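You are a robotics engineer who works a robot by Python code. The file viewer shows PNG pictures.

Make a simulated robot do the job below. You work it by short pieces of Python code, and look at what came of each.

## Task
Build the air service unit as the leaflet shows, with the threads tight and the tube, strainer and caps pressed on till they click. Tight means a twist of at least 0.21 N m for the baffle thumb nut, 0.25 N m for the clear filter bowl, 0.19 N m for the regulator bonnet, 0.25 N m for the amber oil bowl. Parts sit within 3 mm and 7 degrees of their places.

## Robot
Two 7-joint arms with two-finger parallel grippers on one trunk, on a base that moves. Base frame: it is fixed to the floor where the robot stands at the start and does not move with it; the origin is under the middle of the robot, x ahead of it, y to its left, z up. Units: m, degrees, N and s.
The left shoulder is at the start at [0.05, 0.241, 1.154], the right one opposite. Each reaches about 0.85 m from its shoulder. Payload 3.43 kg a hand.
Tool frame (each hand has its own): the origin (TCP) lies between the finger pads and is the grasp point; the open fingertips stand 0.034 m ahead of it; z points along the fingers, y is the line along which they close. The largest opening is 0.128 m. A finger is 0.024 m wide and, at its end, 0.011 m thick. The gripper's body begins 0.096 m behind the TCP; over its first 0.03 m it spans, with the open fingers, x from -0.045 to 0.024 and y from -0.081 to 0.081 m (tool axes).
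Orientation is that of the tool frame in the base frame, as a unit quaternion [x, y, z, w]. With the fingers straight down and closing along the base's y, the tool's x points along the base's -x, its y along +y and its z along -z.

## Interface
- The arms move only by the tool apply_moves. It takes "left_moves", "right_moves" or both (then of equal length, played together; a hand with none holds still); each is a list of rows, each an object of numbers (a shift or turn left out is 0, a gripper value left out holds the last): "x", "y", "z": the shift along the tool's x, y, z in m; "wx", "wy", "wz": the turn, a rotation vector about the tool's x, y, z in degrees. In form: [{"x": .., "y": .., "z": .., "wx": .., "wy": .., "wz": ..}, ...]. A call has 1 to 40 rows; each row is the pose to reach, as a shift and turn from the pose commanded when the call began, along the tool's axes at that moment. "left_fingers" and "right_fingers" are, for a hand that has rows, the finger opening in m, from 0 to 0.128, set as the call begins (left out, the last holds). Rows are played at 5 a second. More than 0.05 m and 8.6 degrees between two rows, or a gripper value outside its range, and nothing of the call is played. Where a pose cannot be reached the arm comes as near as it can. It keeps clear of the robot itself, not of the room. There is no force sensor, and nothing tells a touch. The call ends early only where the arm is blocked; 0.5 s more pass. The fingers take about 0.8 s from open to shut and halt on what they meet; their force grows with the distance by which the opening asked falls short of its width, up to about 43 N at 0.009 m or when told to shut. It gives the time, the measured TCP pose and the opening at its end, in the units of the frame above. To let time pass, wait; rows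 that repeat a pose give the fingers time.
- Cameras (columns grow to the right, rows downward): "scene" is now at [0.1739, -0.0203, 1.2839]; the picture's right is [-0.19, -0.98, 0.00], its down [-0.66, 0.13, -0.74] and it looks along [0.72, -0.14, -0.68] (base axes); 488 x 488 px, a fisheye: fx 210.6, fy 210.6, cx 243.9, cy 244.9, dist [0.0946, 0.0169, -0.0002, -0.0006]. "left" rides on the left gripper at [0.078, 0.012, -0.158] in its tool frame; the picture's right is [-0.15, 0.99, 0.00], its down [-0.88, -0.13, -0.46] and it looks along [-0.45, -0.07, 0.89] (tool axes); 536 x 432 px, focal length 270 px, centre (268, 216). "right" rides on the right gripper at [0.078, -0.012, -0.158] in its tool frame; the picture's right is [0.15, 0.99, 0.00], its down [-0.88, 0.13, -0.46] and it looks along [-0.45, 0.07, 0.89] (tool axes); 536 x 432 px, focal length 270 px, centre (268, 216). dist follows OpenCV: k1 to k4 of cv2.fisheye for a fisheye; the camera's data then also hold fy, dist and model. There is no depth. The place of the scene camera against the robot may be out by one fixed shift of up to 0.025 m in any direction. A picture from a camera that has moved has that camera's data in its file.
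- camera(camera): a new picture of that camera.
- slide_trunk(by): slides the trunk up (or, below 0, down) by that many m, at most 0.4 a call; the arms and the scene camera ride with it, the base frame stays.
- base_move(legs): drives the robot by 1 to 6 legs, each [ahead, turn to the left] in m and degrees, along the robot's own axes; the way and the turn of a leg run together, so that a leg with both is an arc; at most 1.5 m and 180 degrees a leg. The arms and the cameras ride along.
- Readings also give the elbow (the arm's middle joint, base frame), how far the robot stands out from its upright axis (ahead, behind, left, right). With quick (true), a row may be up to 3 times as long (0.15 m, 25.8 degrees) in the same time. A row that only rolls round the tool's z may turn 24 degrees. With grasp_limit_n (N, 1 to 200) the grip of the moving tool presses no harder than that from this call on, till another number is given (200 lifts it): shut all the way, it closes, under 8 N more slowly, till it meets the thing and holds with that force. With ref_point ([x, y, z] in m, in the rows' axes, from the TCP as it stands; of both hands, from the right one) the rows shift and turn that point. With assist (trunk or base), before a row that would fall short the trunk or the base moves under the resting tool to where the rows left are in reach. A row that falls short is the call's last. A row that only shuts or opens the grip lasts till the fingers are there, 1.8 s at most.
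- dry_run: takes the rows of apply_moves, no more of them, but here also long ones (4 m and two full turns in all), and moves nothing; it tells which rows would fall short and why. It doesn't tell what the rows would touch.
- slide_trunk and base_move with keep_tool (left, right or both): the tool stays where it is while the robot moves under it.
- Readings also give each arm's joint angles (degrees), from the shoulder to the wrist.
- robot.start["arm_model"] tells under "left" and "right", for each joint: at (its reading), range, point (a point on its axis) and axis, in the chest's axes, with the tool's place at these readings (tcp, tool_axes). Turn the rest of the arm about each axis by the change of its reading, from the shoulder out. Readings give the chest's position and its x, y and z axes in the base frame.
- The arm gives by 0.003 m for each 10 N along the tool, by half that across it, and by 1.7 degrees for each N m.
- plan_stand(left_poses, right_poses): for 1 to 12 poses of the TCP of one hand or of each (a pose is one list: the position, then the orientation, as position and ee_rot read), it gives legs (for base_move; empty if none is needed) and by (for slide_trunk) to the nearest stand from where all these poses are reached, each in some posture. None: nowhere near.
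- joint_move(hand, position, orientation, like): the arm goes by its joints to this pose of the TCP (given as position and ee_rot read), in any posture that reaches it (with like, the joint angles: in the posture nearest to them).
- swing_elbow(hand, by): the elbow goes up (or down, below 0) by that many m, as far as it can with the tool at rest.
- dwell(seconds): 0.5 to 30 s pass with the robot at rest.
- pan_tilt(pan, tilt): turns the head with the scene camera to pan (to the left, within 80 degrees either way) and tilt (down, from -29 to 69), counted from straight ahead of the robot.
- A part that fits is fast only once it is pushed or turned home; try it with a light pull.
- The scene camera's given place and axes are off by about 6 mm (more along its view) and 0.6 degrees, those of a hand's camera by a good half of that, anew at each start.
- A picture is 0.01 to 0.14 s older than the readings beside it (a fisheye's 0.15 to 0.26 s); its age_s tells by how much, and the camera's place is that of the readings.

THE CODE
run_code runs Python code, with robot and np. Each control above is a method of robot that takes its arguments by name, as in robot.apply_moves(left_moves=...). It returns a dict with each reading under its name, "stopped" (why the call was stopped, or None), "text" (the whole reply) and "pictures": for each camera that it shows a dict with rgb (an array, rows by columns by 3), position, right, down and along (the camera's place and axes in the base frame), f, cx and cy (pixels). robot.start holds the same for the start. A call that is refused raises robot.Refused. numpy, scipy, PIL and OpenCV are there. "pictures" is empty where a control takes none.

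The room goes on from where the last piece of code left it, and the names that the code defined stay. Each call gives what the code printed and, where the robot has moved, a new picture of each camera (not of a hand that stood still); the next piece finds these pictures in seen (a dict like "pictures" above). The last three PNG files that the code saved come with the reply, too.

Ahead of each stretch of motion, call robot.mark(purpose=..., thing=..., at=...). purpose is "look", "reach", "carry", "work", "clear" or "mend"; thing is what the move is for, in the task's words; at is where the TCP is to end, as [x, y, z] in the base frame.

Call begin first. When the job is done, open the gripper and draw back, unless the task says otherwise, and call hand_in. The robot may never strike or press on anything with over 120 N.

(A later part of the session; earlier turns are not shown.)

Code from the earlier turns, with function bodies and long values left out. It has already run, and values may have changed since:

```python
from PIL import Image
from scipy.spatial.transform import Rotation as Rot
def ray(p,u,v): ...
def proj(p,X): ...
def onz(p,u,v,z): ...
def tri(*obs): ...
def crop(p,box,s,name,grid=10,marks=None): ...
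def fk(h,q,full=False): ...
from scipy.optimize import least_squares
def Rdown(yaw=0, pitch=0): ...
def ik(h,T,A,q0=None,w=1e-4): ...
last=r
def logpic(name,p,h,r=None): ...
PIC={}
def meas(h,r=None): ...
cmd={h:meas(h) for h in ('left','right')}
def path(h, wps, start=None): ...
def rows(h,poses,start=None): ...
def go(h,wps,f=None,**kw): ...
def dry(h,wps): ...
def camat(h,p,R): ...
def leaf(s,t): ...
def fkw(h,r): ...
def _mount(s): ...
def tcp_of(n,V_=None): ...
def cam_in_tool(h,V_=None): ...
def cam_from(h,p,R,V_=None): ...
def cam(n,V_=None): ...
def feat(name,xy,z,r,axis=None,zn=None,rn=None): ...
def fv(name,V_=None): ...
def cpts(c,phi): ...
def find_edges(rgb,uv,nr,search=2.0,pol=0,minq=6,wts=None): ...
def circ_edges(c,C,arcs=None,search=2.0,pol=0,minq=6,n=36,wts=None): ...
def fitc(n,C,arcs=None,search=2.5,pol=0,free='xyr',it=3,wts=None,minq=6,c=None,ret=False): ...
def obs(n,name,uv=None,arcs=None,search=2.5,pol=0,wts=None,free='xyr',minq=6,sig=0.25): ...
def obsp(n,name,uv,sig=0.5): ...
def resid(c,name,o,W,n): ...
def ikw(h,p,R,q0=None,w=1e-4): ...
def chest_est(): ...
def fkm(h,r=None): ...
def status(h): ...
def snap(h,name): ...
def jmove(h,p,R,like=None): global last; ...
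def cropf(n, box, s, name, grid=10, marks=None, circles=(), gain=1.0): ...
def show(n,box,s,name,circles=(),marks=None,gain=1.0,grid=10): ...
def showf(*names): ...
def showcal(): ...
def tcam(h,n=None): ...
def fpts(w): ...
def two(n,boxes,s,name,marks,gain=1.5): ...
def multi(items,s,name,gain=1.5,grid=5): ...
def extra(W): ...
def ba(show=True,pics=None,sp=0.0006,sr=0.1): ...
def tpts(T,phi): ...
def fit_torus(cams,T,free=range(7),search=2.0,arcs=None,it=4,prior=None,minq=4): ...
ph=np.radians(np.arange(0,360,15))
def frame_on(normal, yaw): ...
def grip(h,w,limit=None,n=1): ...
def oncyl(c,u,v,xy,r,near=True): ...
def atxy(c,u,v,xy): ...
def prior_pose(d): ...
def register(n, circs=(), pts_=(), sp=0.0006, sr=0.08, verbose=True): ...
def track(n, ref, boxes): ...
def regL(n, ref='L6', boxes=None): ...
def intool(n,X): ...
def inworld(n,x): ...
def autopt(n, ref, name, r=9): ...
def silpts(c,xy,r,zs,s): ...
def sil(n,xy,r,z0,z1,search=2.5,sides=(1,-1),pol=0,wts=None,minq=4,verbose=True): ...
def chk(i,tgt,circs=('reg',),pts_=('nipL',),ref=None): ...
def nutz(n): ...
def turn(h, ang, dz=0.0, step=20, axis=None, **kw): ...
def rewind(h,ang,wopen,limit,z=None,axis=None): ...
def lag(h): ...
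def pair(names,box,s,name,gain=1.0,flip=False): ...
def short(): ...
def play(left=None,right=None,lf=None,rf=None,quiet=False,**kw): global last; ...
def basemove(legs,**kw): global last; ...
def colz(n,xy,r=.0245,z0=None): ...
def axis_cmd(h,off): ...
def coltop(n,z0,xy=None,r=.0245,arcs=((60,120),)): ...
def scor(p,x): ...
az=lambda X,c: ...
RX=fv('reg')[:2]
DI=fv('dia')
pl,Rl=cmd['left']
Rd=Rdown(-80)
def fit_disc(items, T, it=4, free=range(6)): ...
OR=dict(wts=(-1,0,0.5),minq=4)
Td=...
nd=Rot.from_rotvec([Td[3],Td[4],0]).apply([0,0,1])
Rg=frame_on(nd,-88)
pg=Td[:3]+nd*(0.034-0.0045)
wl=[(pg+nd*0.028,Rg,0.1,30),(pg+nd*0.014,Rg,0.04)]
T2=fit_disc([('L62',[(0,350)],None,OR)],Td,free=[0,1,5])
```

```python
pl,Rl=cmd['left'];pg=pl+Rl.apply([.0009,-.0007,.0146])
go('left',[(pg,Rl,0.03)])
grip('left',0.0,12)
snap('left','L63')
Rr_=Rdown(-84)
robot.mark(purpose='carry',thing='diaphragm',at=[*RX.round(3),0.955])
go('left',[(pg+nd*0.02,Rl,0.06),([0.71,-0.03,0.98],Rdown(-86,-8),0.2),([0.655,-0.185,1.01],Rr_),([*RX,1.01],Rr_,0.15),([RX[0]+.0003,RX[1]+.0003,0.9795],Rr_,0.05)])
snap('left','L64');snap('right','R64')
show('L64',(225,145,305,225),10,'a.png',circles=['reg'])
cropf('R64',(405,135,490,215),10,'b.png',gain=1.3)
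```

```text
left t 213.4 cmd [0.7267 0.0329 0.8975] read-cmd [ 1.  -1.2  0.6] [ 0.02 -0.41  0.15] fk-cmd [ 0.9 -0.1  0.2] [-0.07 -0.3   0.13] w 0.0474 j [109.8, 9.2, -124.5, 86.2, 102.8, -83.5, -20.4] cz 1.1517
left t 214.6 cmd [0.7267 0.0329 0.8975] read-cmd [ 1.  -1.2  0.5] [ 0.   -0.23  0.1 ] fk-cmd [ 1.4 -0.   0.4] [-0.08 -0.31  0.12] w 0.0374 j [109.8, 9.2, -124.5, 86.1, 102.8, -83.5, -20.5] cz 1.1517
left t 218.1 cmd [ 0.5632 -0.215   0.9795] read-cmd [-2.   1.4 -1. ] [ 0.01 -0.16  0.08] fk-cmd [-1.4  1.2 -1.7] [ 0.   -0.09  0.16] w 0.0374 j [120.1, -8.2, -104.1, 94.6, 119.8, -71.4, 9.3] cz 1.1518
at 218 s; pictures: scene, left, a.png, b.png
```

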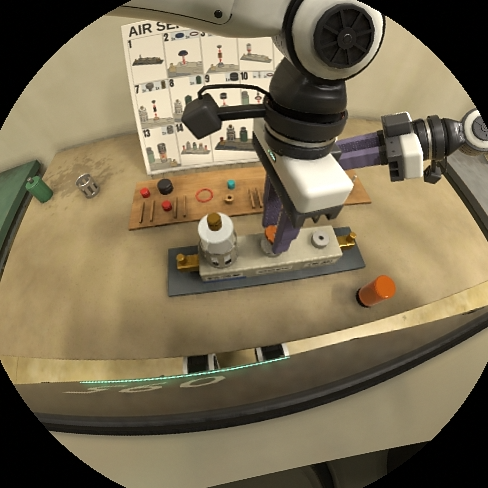

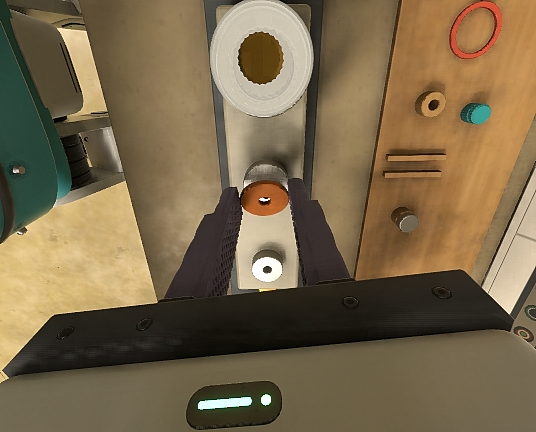

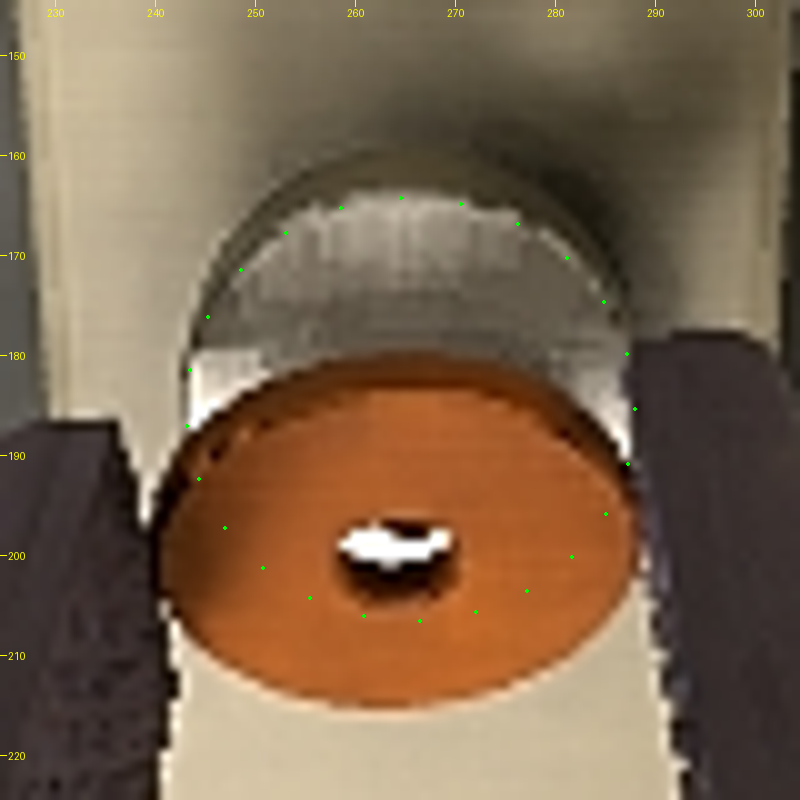

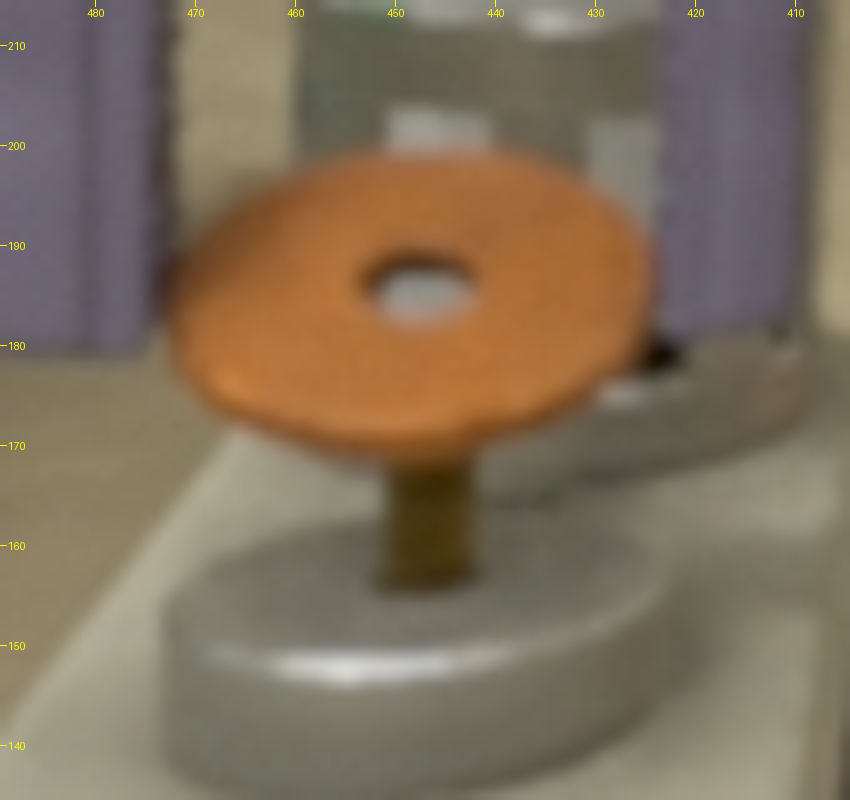

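```python
register('L64',[('reg',dict(arcs=[(20,170)])),'oil',('strain',dict(pol=0,wts=(1,-1,-1)))])
register('R64',[('reg',dict(pol=0,arcs=[(200,340)],search=1.5)),('oil',dict(pol=0,arcs=[(20,160)],search=1.5))],[('reg',(447.5,156.8))])
X,e=tri((cam('L64'),264,200),(cam('R64'),447.7,185.8));print(X,e)
Th=fit_disc([('L64',[(0,350)],None,OR),('R64',[(0,350)],None,dict(wts=(-1,0,1),minq=3))],[*X,np.radians(24),0,.0185])
print('in tool',intool('L64',Th[:3])*1000)
pair(['L63','L64'],(228,160,300,225),10,'a.png')
cropf('R64',(405,135,490,215),10,'b.png',gain=1.3,marks=list(proj(cam('R64'),tpts(Th,ph))))
```

```text
L64 reg [-0.06 -0.46  0.06] [ 0.01 -0.06 -0.02] [('reg', 16, 0.52), ('oil', 36, 0.27), ('strain', 36, 0.45)]
R64 reg [-0.05 -0.01 -0.25] [ 0.01 -0.03 -0.  ] [('reg', 13, 1.23), ('oil', 15, 0.12), ('reg', 2, 0.57)]
[ 0.5617 -0.2161  0.9478] [0.0, 0.0]
disc [ 562.1 -216.7  947.4] tilt [30.4  1.1] r 18.61 68 0.24
in tool [-2.2981676   0.21002946 31.47468256]
at 218 s; pictures: a.png, b.png
```

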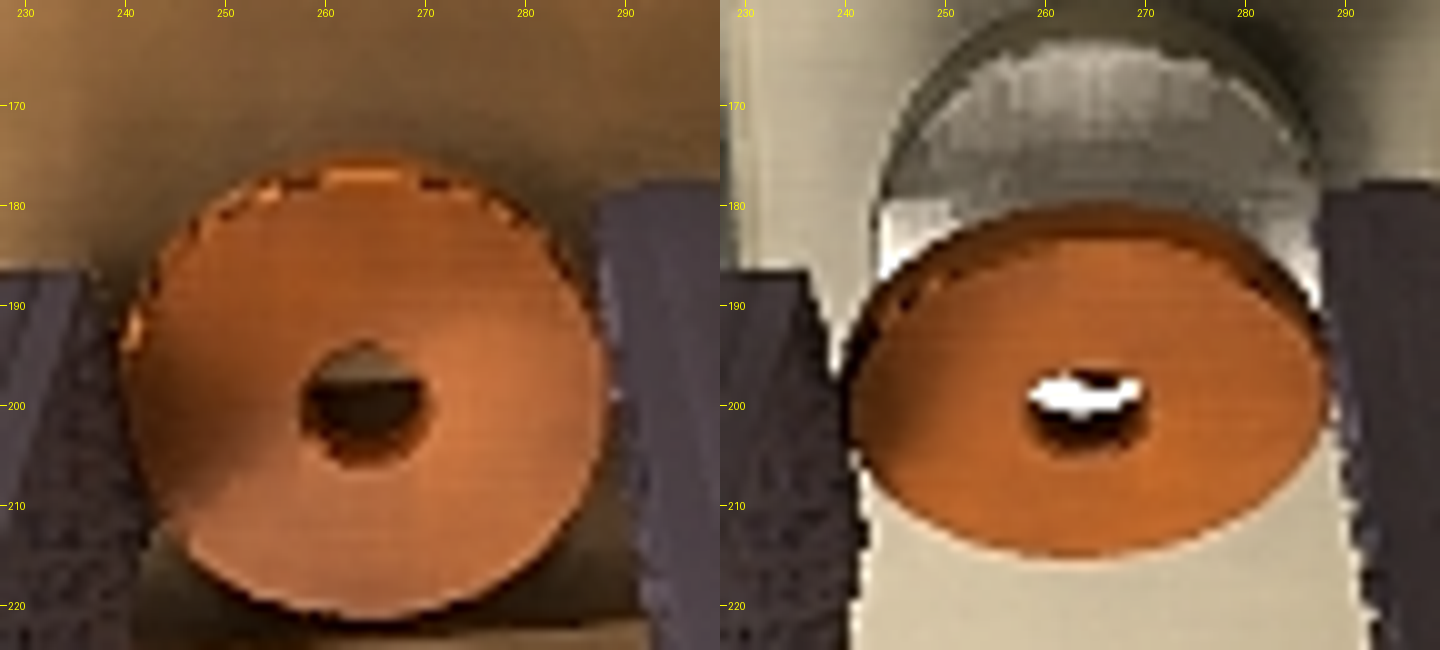

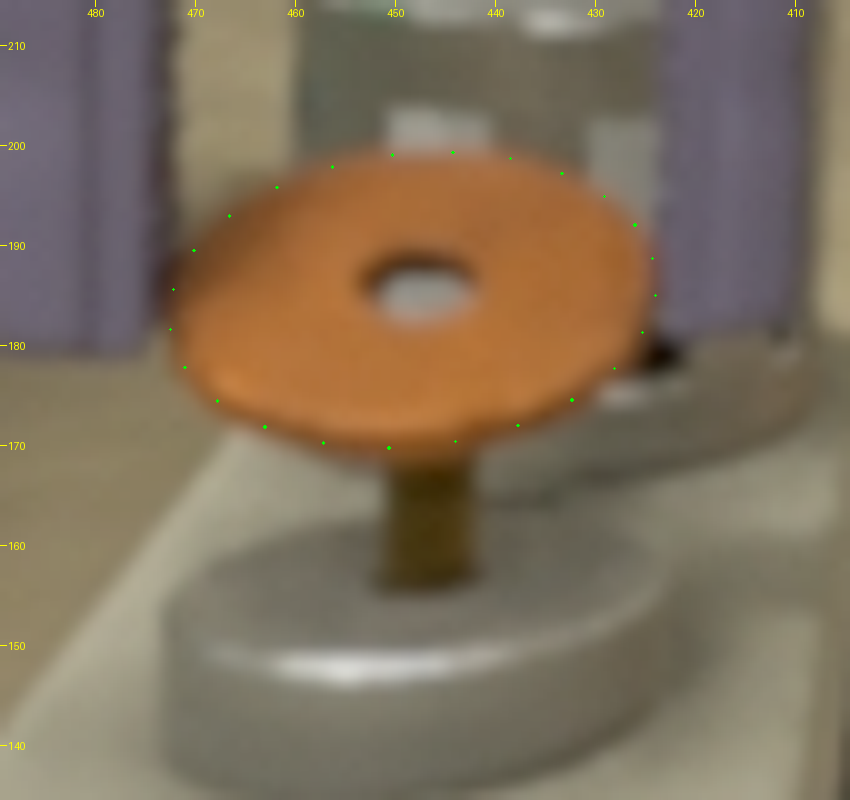

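```python
pl,Rl=cmd['left'];M_=np.array([0.5622,-0.2600])
wl=[([pl[0],pl[1]-.003,0.985],Rl,0.04),([*M_,0.983],Rl,0.08),([*M_,0.956],Rl,0.05),([*M_,0.9420],Rl,0.012)]
dry('left',wl)
robot.mark(purpose='mend',thing='diaphragm',at=[*M_.round(3),0.942])
go('left',wl)
snap('left','L65');snap('right','R65')
show('L65',(225,155,305,235),10,'a.png')
cropf('R65',(405,85,505,175),9,'b.png',gain=1.3)
```

```text
every row is in reach
left t 221.7 cmd [ 0.5622 -0.26    0.942 ] read-cmd [1.1 0.5 2. ] [ 0.01 -0.16  0.24] fk-cmd [0.5 1.5 1.5] [ 0.04 -0.22  0.19] w 0.0374 j [100.2, -14.7, -93.7, 85.2, 100.2, -84.7, 14.4] cz 1.153
at 222 s; pictures: scene, left, a.png, b.png
```

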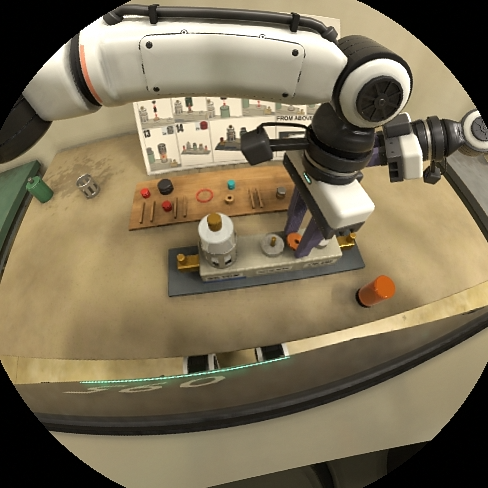

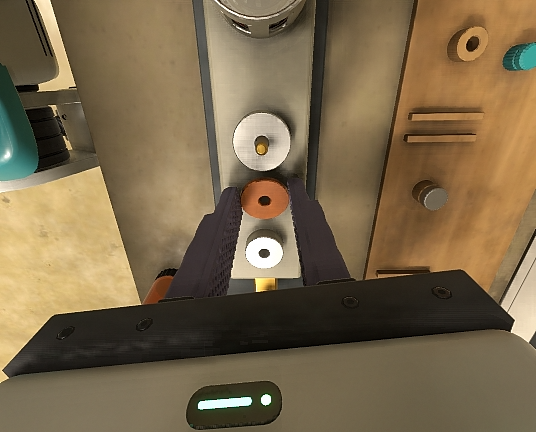

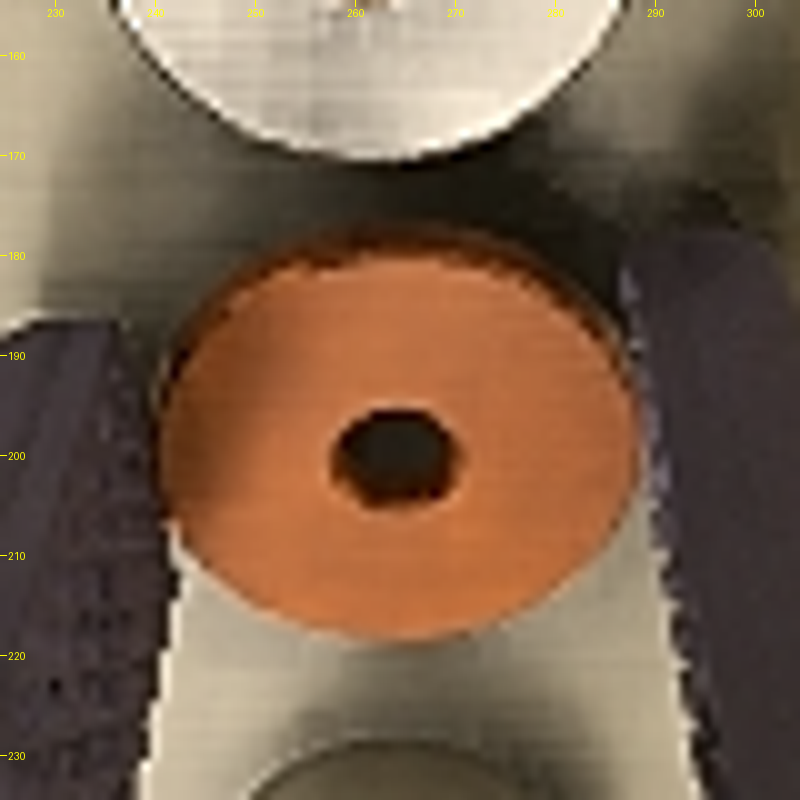

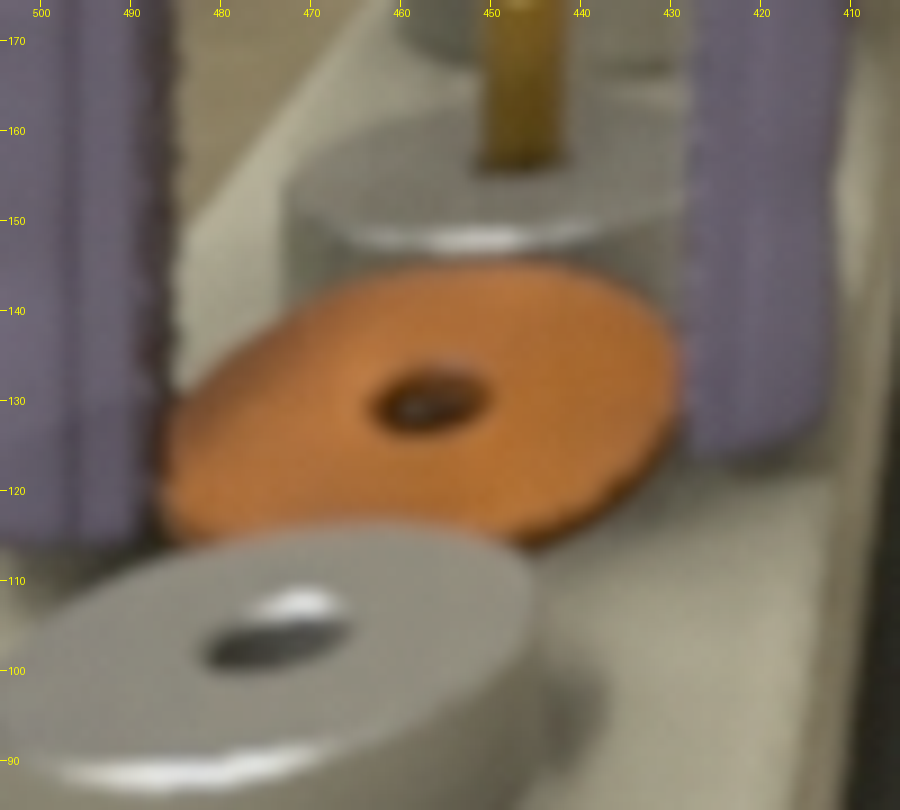

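```python
grip('left',0.044,200)
snap('left','L66');snap('right','R66')
register('L66',['reg','oil'])
pt,Rt=tcp_of('L66');print(pt*1000)
T3=fit_disc([('L66',[(0,350)],None,OR)],[*M_,.912,0,0,.0185],free=[0,1,5]);print(intool('L66',T3[:3])*1000)
PT=tri((cam('L66'),261,149),(cam('R66'),446.6,176.6));print('pin top',PT)
show('L66',(225,125,305,235),9,'a.png',marks=list(proj(cam('L66'),tpts(T3,ph))))
cropf('R66',(405,85,505,185),9,'b.png',gain=1.3,marks=list(proj(cam('R66'),tpts(T3,ph))))
```

```text
left t 222.7 cmd [ 0.5622 -0.26    0.942 ] read-cmd [0.4 0.6 0.1] [-0.07 -0.25  0.16] fk-cmd [-0.1  0.6  0.3] [ 0.04 -0.23  0.1 ] w 0.0444 j [100.1, -14.9, -93.8, 85.1, 100.1, -84.6, 14.4] cz 1.1529
L66 reg [-0.24 -0.26  0.52] [0.   0.   0.07] [('reg', 36, 0.27), ('oil', 36, 0.23)]
[ 561.96022246 -259.85613058  942.92561616]
disc [ 562.5 -258.   912. ] tilt [0. 0.] r 18.11 35 0.18
[ 1.8016893   0.64877523 30.92855137]
pin top (array([ 0.5626, -0.2159,  0.9393]), [0.0001, 0.0001])
at 223 s; pictures: scene, left, a.png, b.png
```

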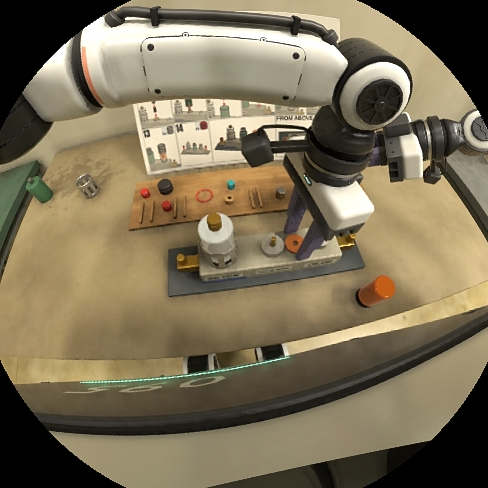

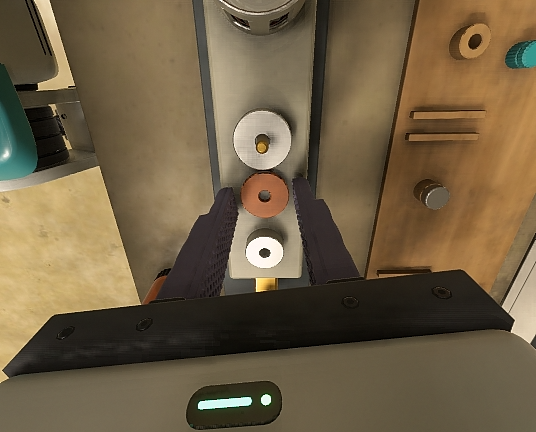

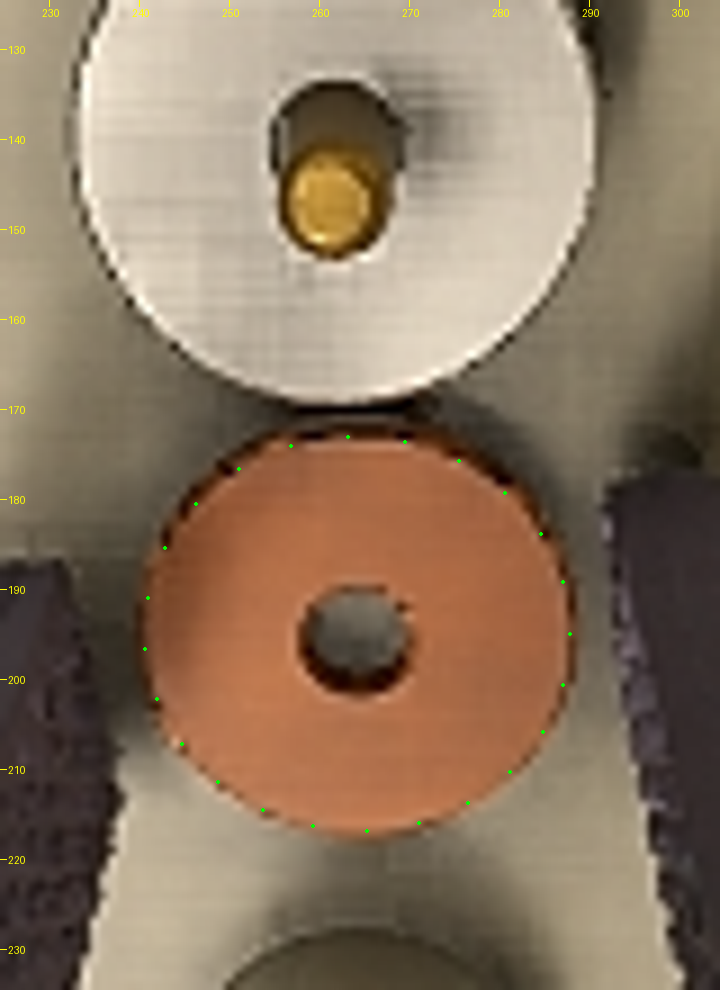

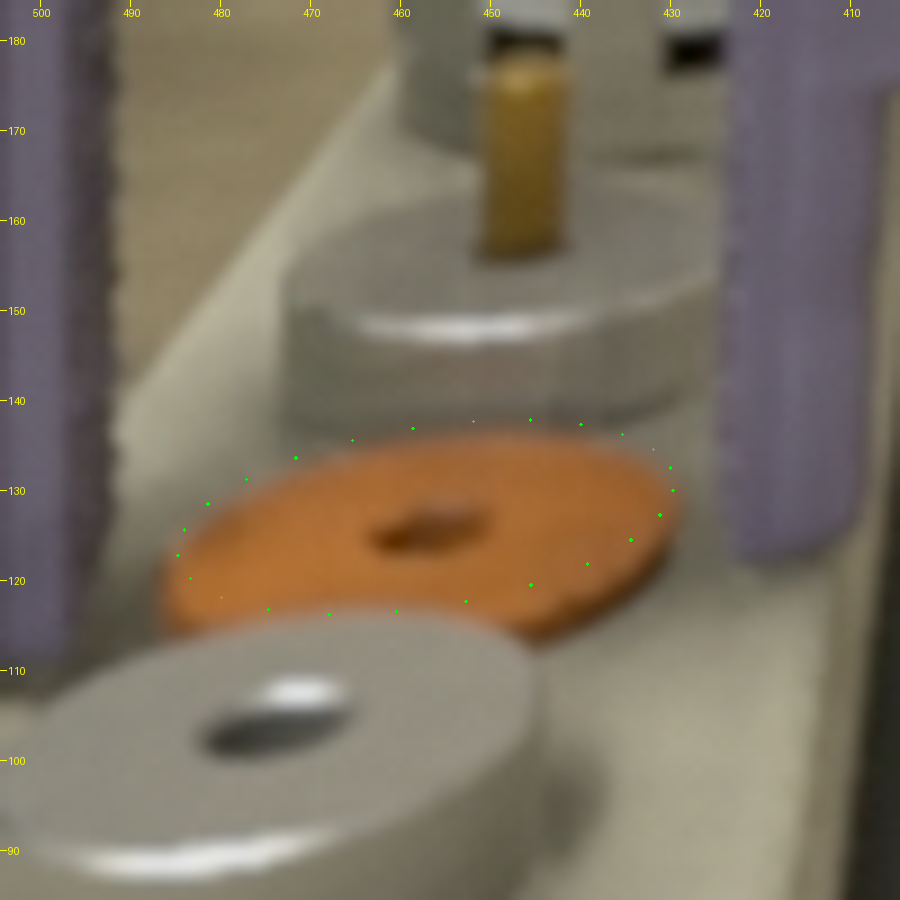

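```python
T3=fit_disc([('L66',[(0,350)],None,OR),('R66',[(0,180)],None,dict(wts=(-1,0,1),minq=3))],T3,free=[0,1,2,5]);print(intool('L66',T3[:3])*1000)
PT,e=tri((cam('L66'),261.5,147.3),(cam('R66'),446.5,176.6));print('pin top',PT,e)
pl,Rl=cmd['left'];p1=pl+[.0004,.0009,-.002]
go('left',[(p1,Rl,0.01)])
grip('left',0.0,14)
snap('left','L67')
robot.mark(purpose='carry',thing='diaphragm',at=[*RX.round(3),0.954])
go('left',[([*p1[:2],0.955],Rl,0.04),([p1[0],p1[1]+.004,0.988],Rl,0.08),([PT[0],PT[1],0.988],Rl,0.08),([PT[0],PT[1],0.9775],Rl,0.03)])
snap('left','L68');snap('right','R68')
pair(['L67','L68'],(228,155,300,225),10,'a.png')
cropf('R68',(405,135,490,215),10,'b.png',gain=1.3)
```

```text
disc [ 562.5 -258.6  910.4] tilt [0. 0.] r 18.26 54 0.17
[ 1.16357242  0.53673689 32.49889716]
pin top [ 0.5628 -0.215   0.939 ] [0.0002, 0.0002]
left t 223.4 cmd [ 0.5626 -0.2591  0.94  ] read-cmd [0.1 0.8 0.6] [-0.07 -0.25  0.16] fk-cmd [-0.2  0.4  0. ] [-0.01 -0.28  0.14] w 0.0444 j [101.1, -14.8, -94.6, 85.3, 101.1, -83.6, 14.3] cz 1.1505
left t 224.6 cmd [ 0.5626 -0.2591  0.94  ] read-cmd [0.1 0.8 0.5] [-0.07 -0.25  0.16] fk-cmd [-0.2  0.4  0.1] [-0.01 -0.28  0.14] w 0.0371 j [101.1, -14.8, -94.6, 85.3, 101.1, -83.6, 14.3] cz 1.1506
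left t 227.1 cmd [ 0.5628 -0.215   0.9775] read-cmd [-0.3  0.7  0.4] [-0.07 -0.25  0.16] fk-cmd [-0.4  0.4  1.4] [ 0.02 -0.23  0.06] w 0.0371 j [104.0, -6.3, -90.7, 94.4, 103.5, -86.8, 15.4] cz 1.1534
at 227 s; pictures: scene, left, a.png, b.png
```

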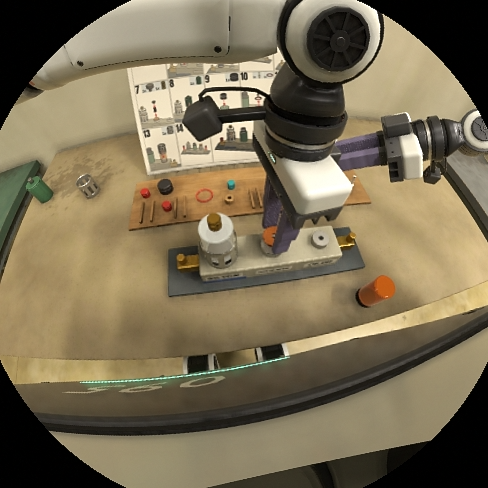

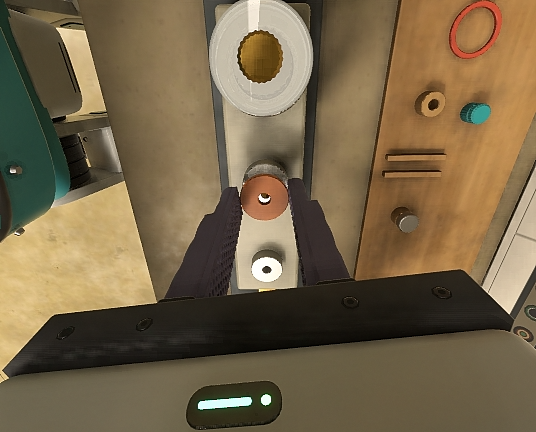

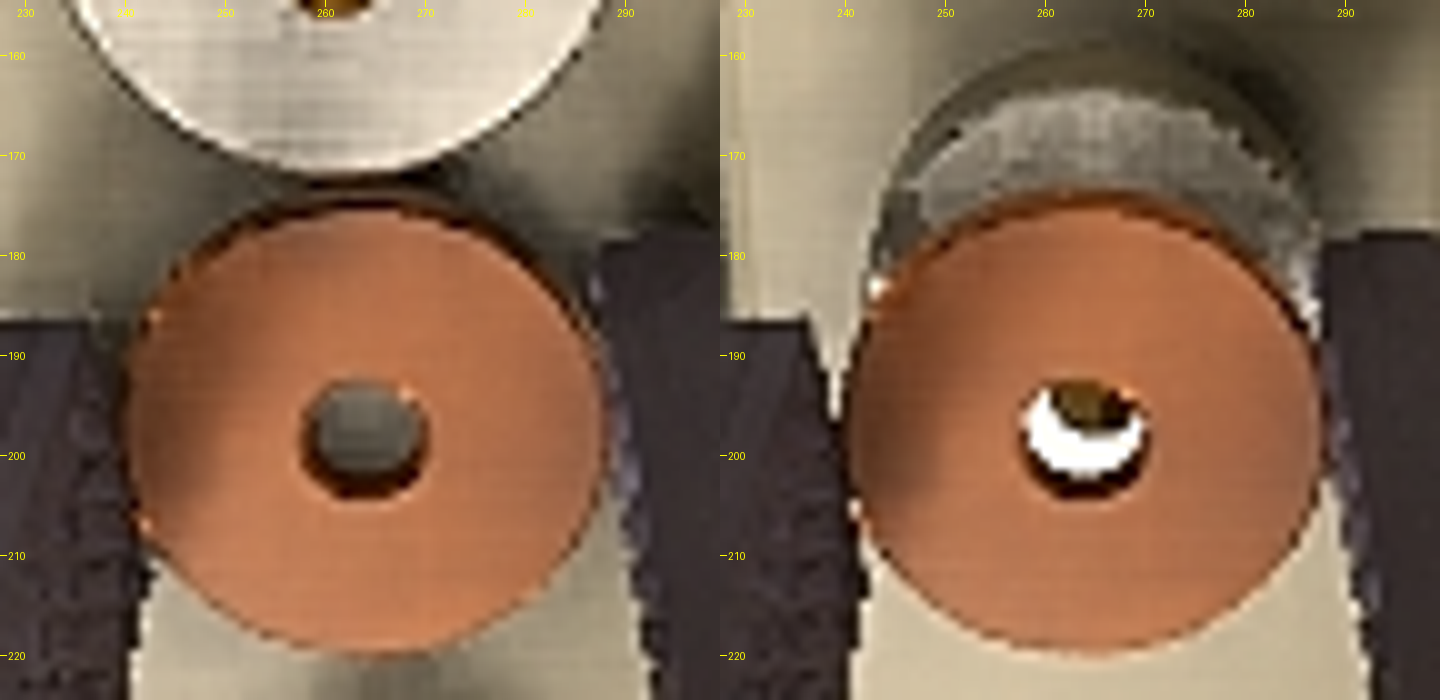

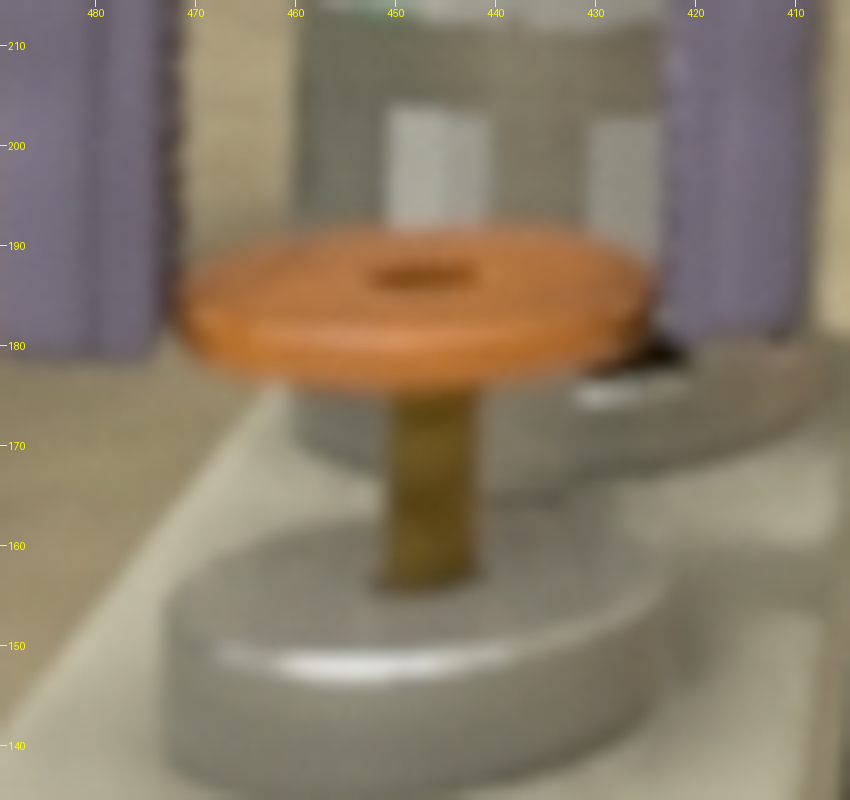

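```python
cropf('R68',(405,135,490,215),8,'a.png')
Image.fromarray(PIC['L68']['rgb']).resize((1072,864)).save('b.png')
```

```text
at 227 s; pictures: a.png, b.png
```

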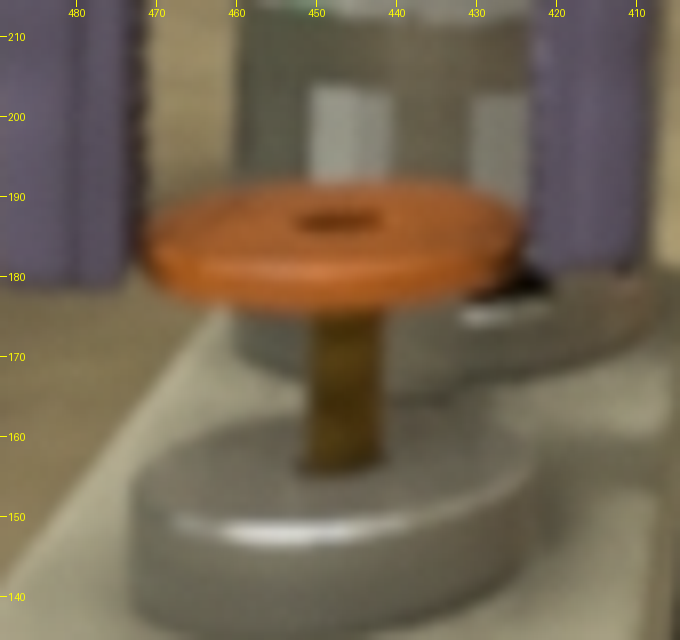

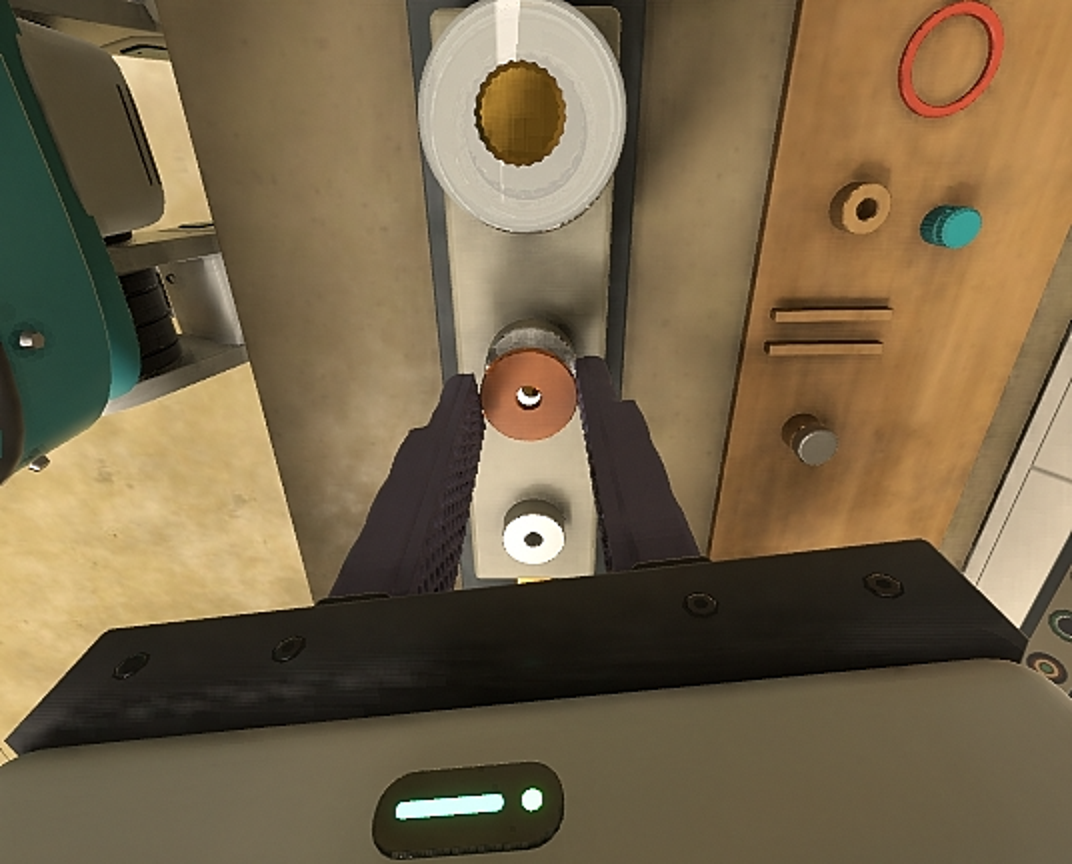

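```python
robot.mark(purpose='carry',thing='orange diaphragm',at=[0.5634,-0.2150,0.954])
R=cmd['left'][1]
go('left',[((0.5634,-0.2150,0.9745),R,0.02),((0.5634,-0.2150,0.967),R,0.02)])
snap('left','L69');snap('right','R69')
cropf('R69',(405,135,490,215),8,'a.png');show('L69',(225,150,305,235),8,'b.png')
```

```text
left t 228.4 cmd [ 0.5634 -0.215   0.967 ] read-cmd [-1.3  0.5 -0.8] [-0.07 -0.25  0.16] fk-cmd [-1.8 -0.5  0.7] [-0.08 -0.23  0.13] w 0.0371 j [102.9, -6.5, -91.7, 94.8, 102.3, -85.8, 15.9] cz 1.1534
at 228 s; pictures: scene, left, a.png, b.png
```

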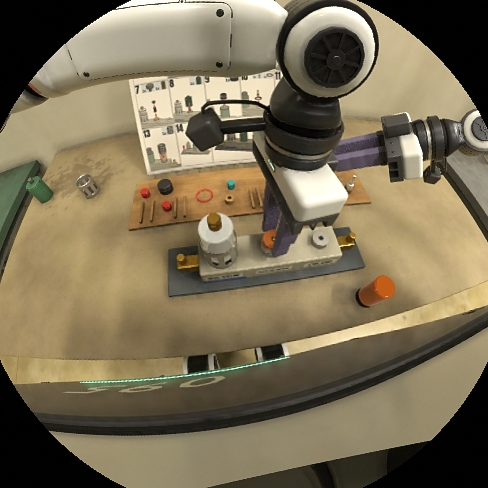

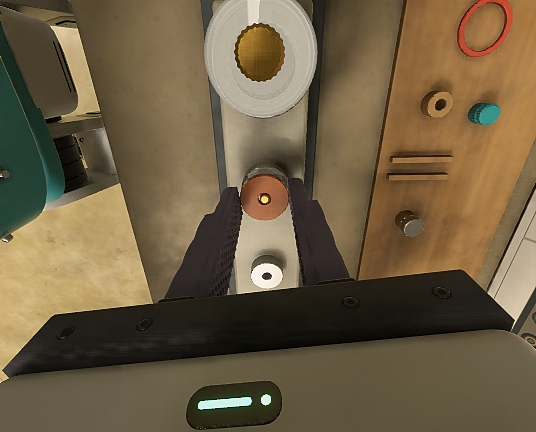

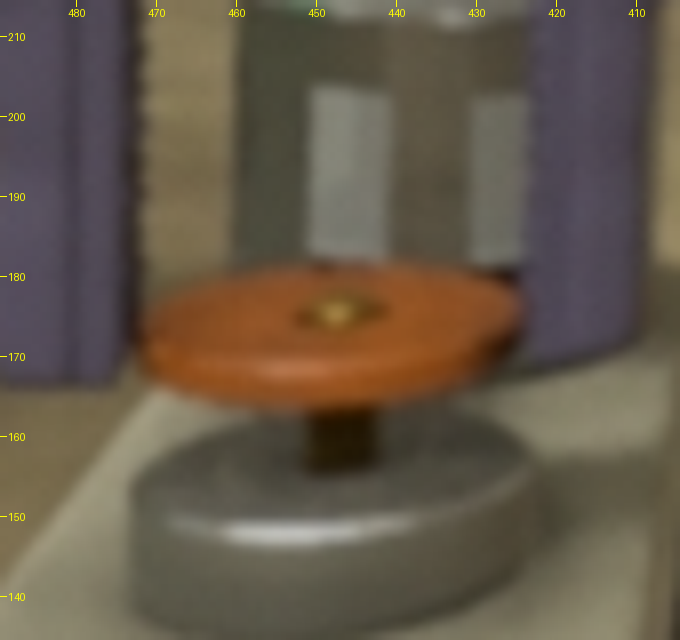

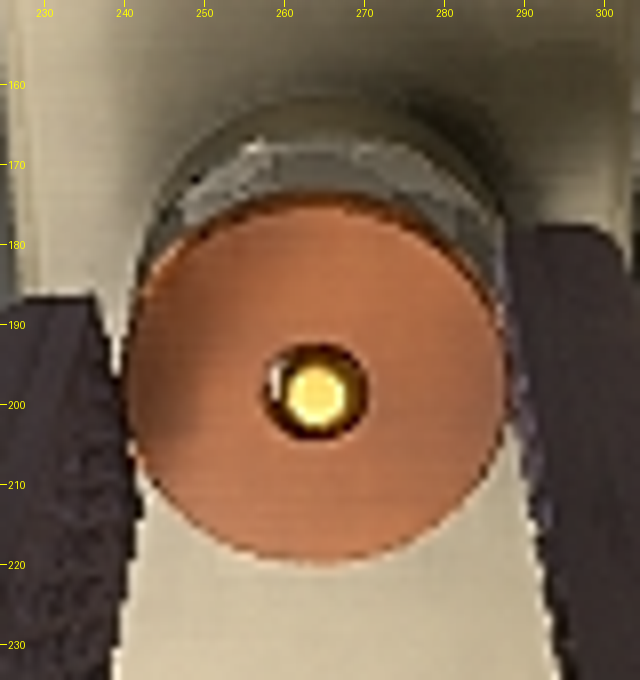

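```python
R=cmd['left'][1]
go('left',[((0.5638,-0.2150,0.9533),R,0.03)])
snap('right','R70');cropf('R70',(405,125,490,205),8,'a.png')
robot.mark(purpose='clear',thing='orange diaphragm',at=[0.5638,-0.2150,0.9533])
grip('left',0.046,200)
snap('left','L71');snap('right','R71')
cropf('R71',(405,125,490,205),8,'b.png');show('L71',(225,150,305,235),8,'c.png')
```

```text
left t 229.4 cmd [ 0.5638 -0.215   0.9533] read-cmd [-1.1  0.5  2.1] [-0.07 -0.25  0.16] fk-cmd [-1.1  0.9  1.5] [ 0.02 -0.25  0.1 ] w 0.0371 j [101.7, -6.4, -93.0, 95.2, 101.0, -84.8, 16.0] cz 1.1535
left t 230.2 cmd [ 0.5638 -0.215   0.9533] read-cmd [-1.   0.5  1.9] [ 0.02 -0.32  0.  ] fk-cmd [-1.1  0.9  1.5] [ 0.02 -0.25  0.1 ] w 0.0462 j [101.7, -6.4, -93.0, 95.2, 101.0, -84.8, 16.0] cz 1.1534
at 230 s; pictures: scene, left, a.png, b.png, c.png
```

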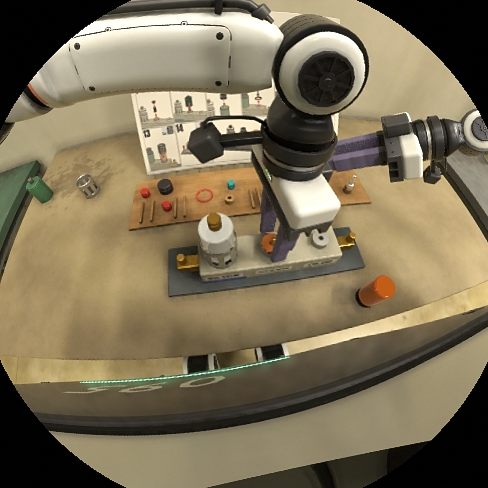

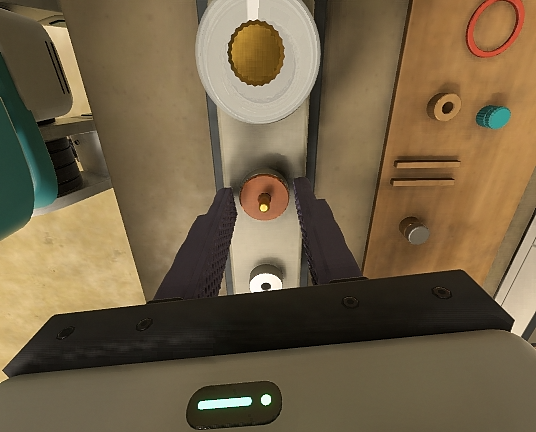

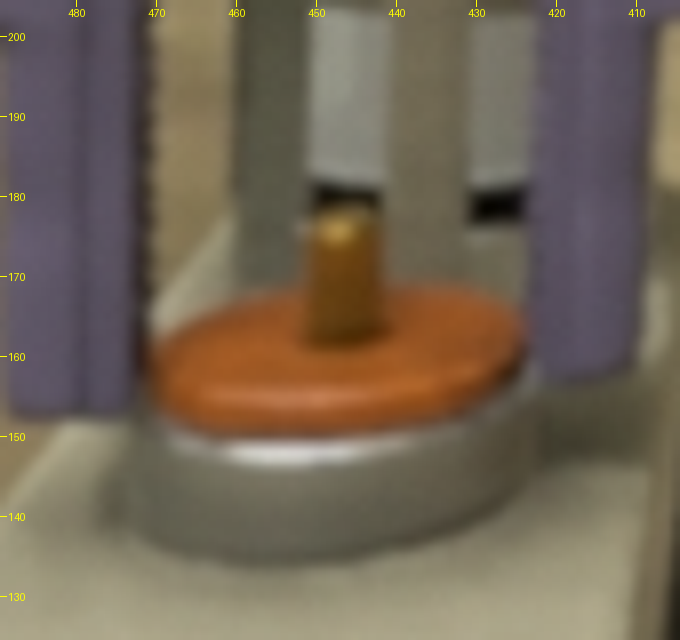

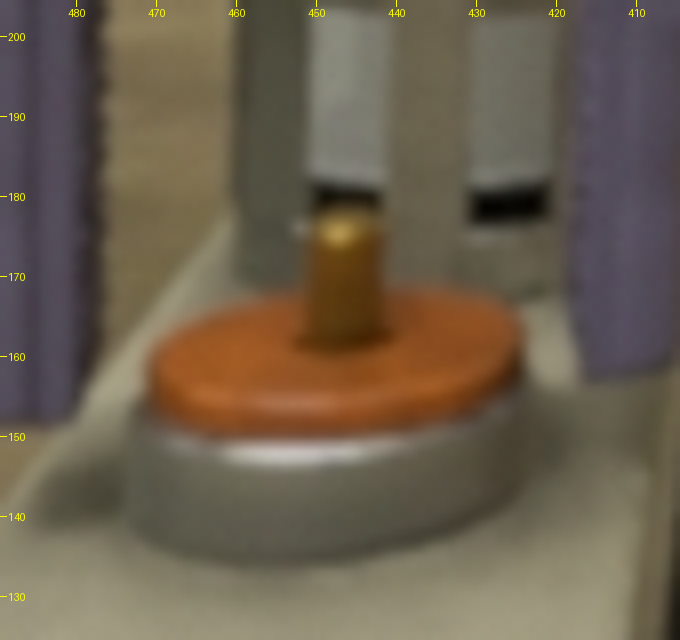

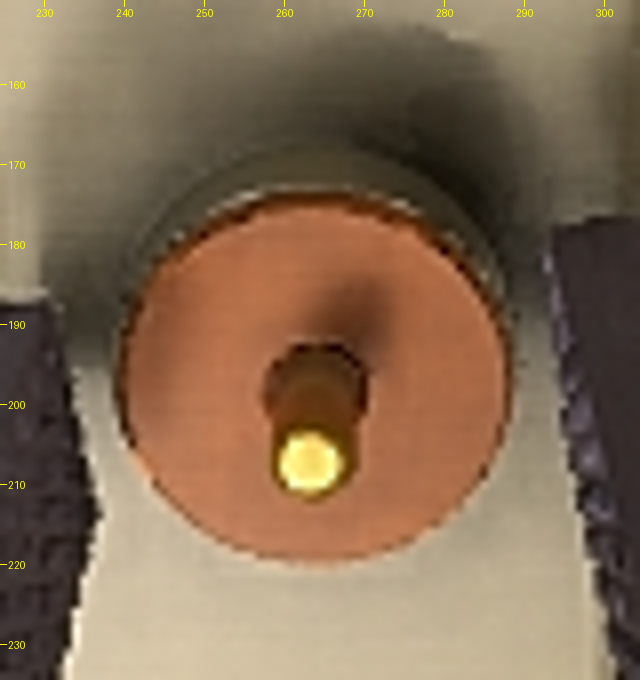

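```python
print(last['text'])
Image.fromarray(PIC['R71']['rgb']).resize((1072,864),Image.BICUBIC).save('a.png')
show('L71',(0,0,180,280),4,'b.png',gain=1.5,grid=20)
print([k for k in PIC][-60:])
```

```text
clock: 230.2
left_position: [0.5628, -0.2145, 0.9552]
left_ee_rot: [0.669, 0.743, 0.002, 0.002]
left_width: 0.0462
left_joint angles: [101.7, -6.4, -93.0, 95.2, 101.0, -84.8, 16.0]
left_elbow: [0.5951, 0.0834, 1.2125]
right_position: [0.676, -0.3429, 1.0022]
right_ee_rot: [-0.442, 0.769, 0.229, 0.401]
right_width: 0.0295
right_joint angles: [100.4, 91.5, -103.4, 124.0, 121.8, -40.7, -42.7]
right_elbow: [0.3192, -0.6602, 1.1504]
left joints allow a turn about the tool's z of: [190.0, -160.0]
trunk travel left (down, up): [-0.324, 0.077]
robot x, y, heading: [0.2429, -0.1092, 0.8]
stands out: [0.466, 0.28, 0.297, 0.613]
chest position: [0.2476, -0.1082, 1.1534]
chest axes: [[0.9999, 0.0156, 0.0], [-0.0156, 0.9999, 0.0], [0.0, 0.0, 1.0]]
head pan, tilt: [-11.1, 62.0]
['L38', 'R39', 'L39', 'R40', 'L40', 'R41', 'L41', 'L42', 'R43', 'L43', 'R44', 'L44', 'R45', 'L45', 'R46', 'L46', 'R47', 'L47', 'L48', 'R48', 'L49', 'R49', 'R50', 'L50', 'R51', 'L51', 'R52', 'L52', 'R53', 'L53', 'R54', 'L54', 'R55', 'L55', 'L56', 'L57', 'R57', 'L58', 'R58', 'L59', 'R59', 'R60', 'L61', 'R61', 'L62', 'L63', 'L64', 'R64', 'L65', 'R65', 'L66', 'R66', 'L67', 'L68', 'R68', 'L69', 'R69', 'R70', 'L71', 'R71']
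at 230 s; pictures: a.png, b.png
```

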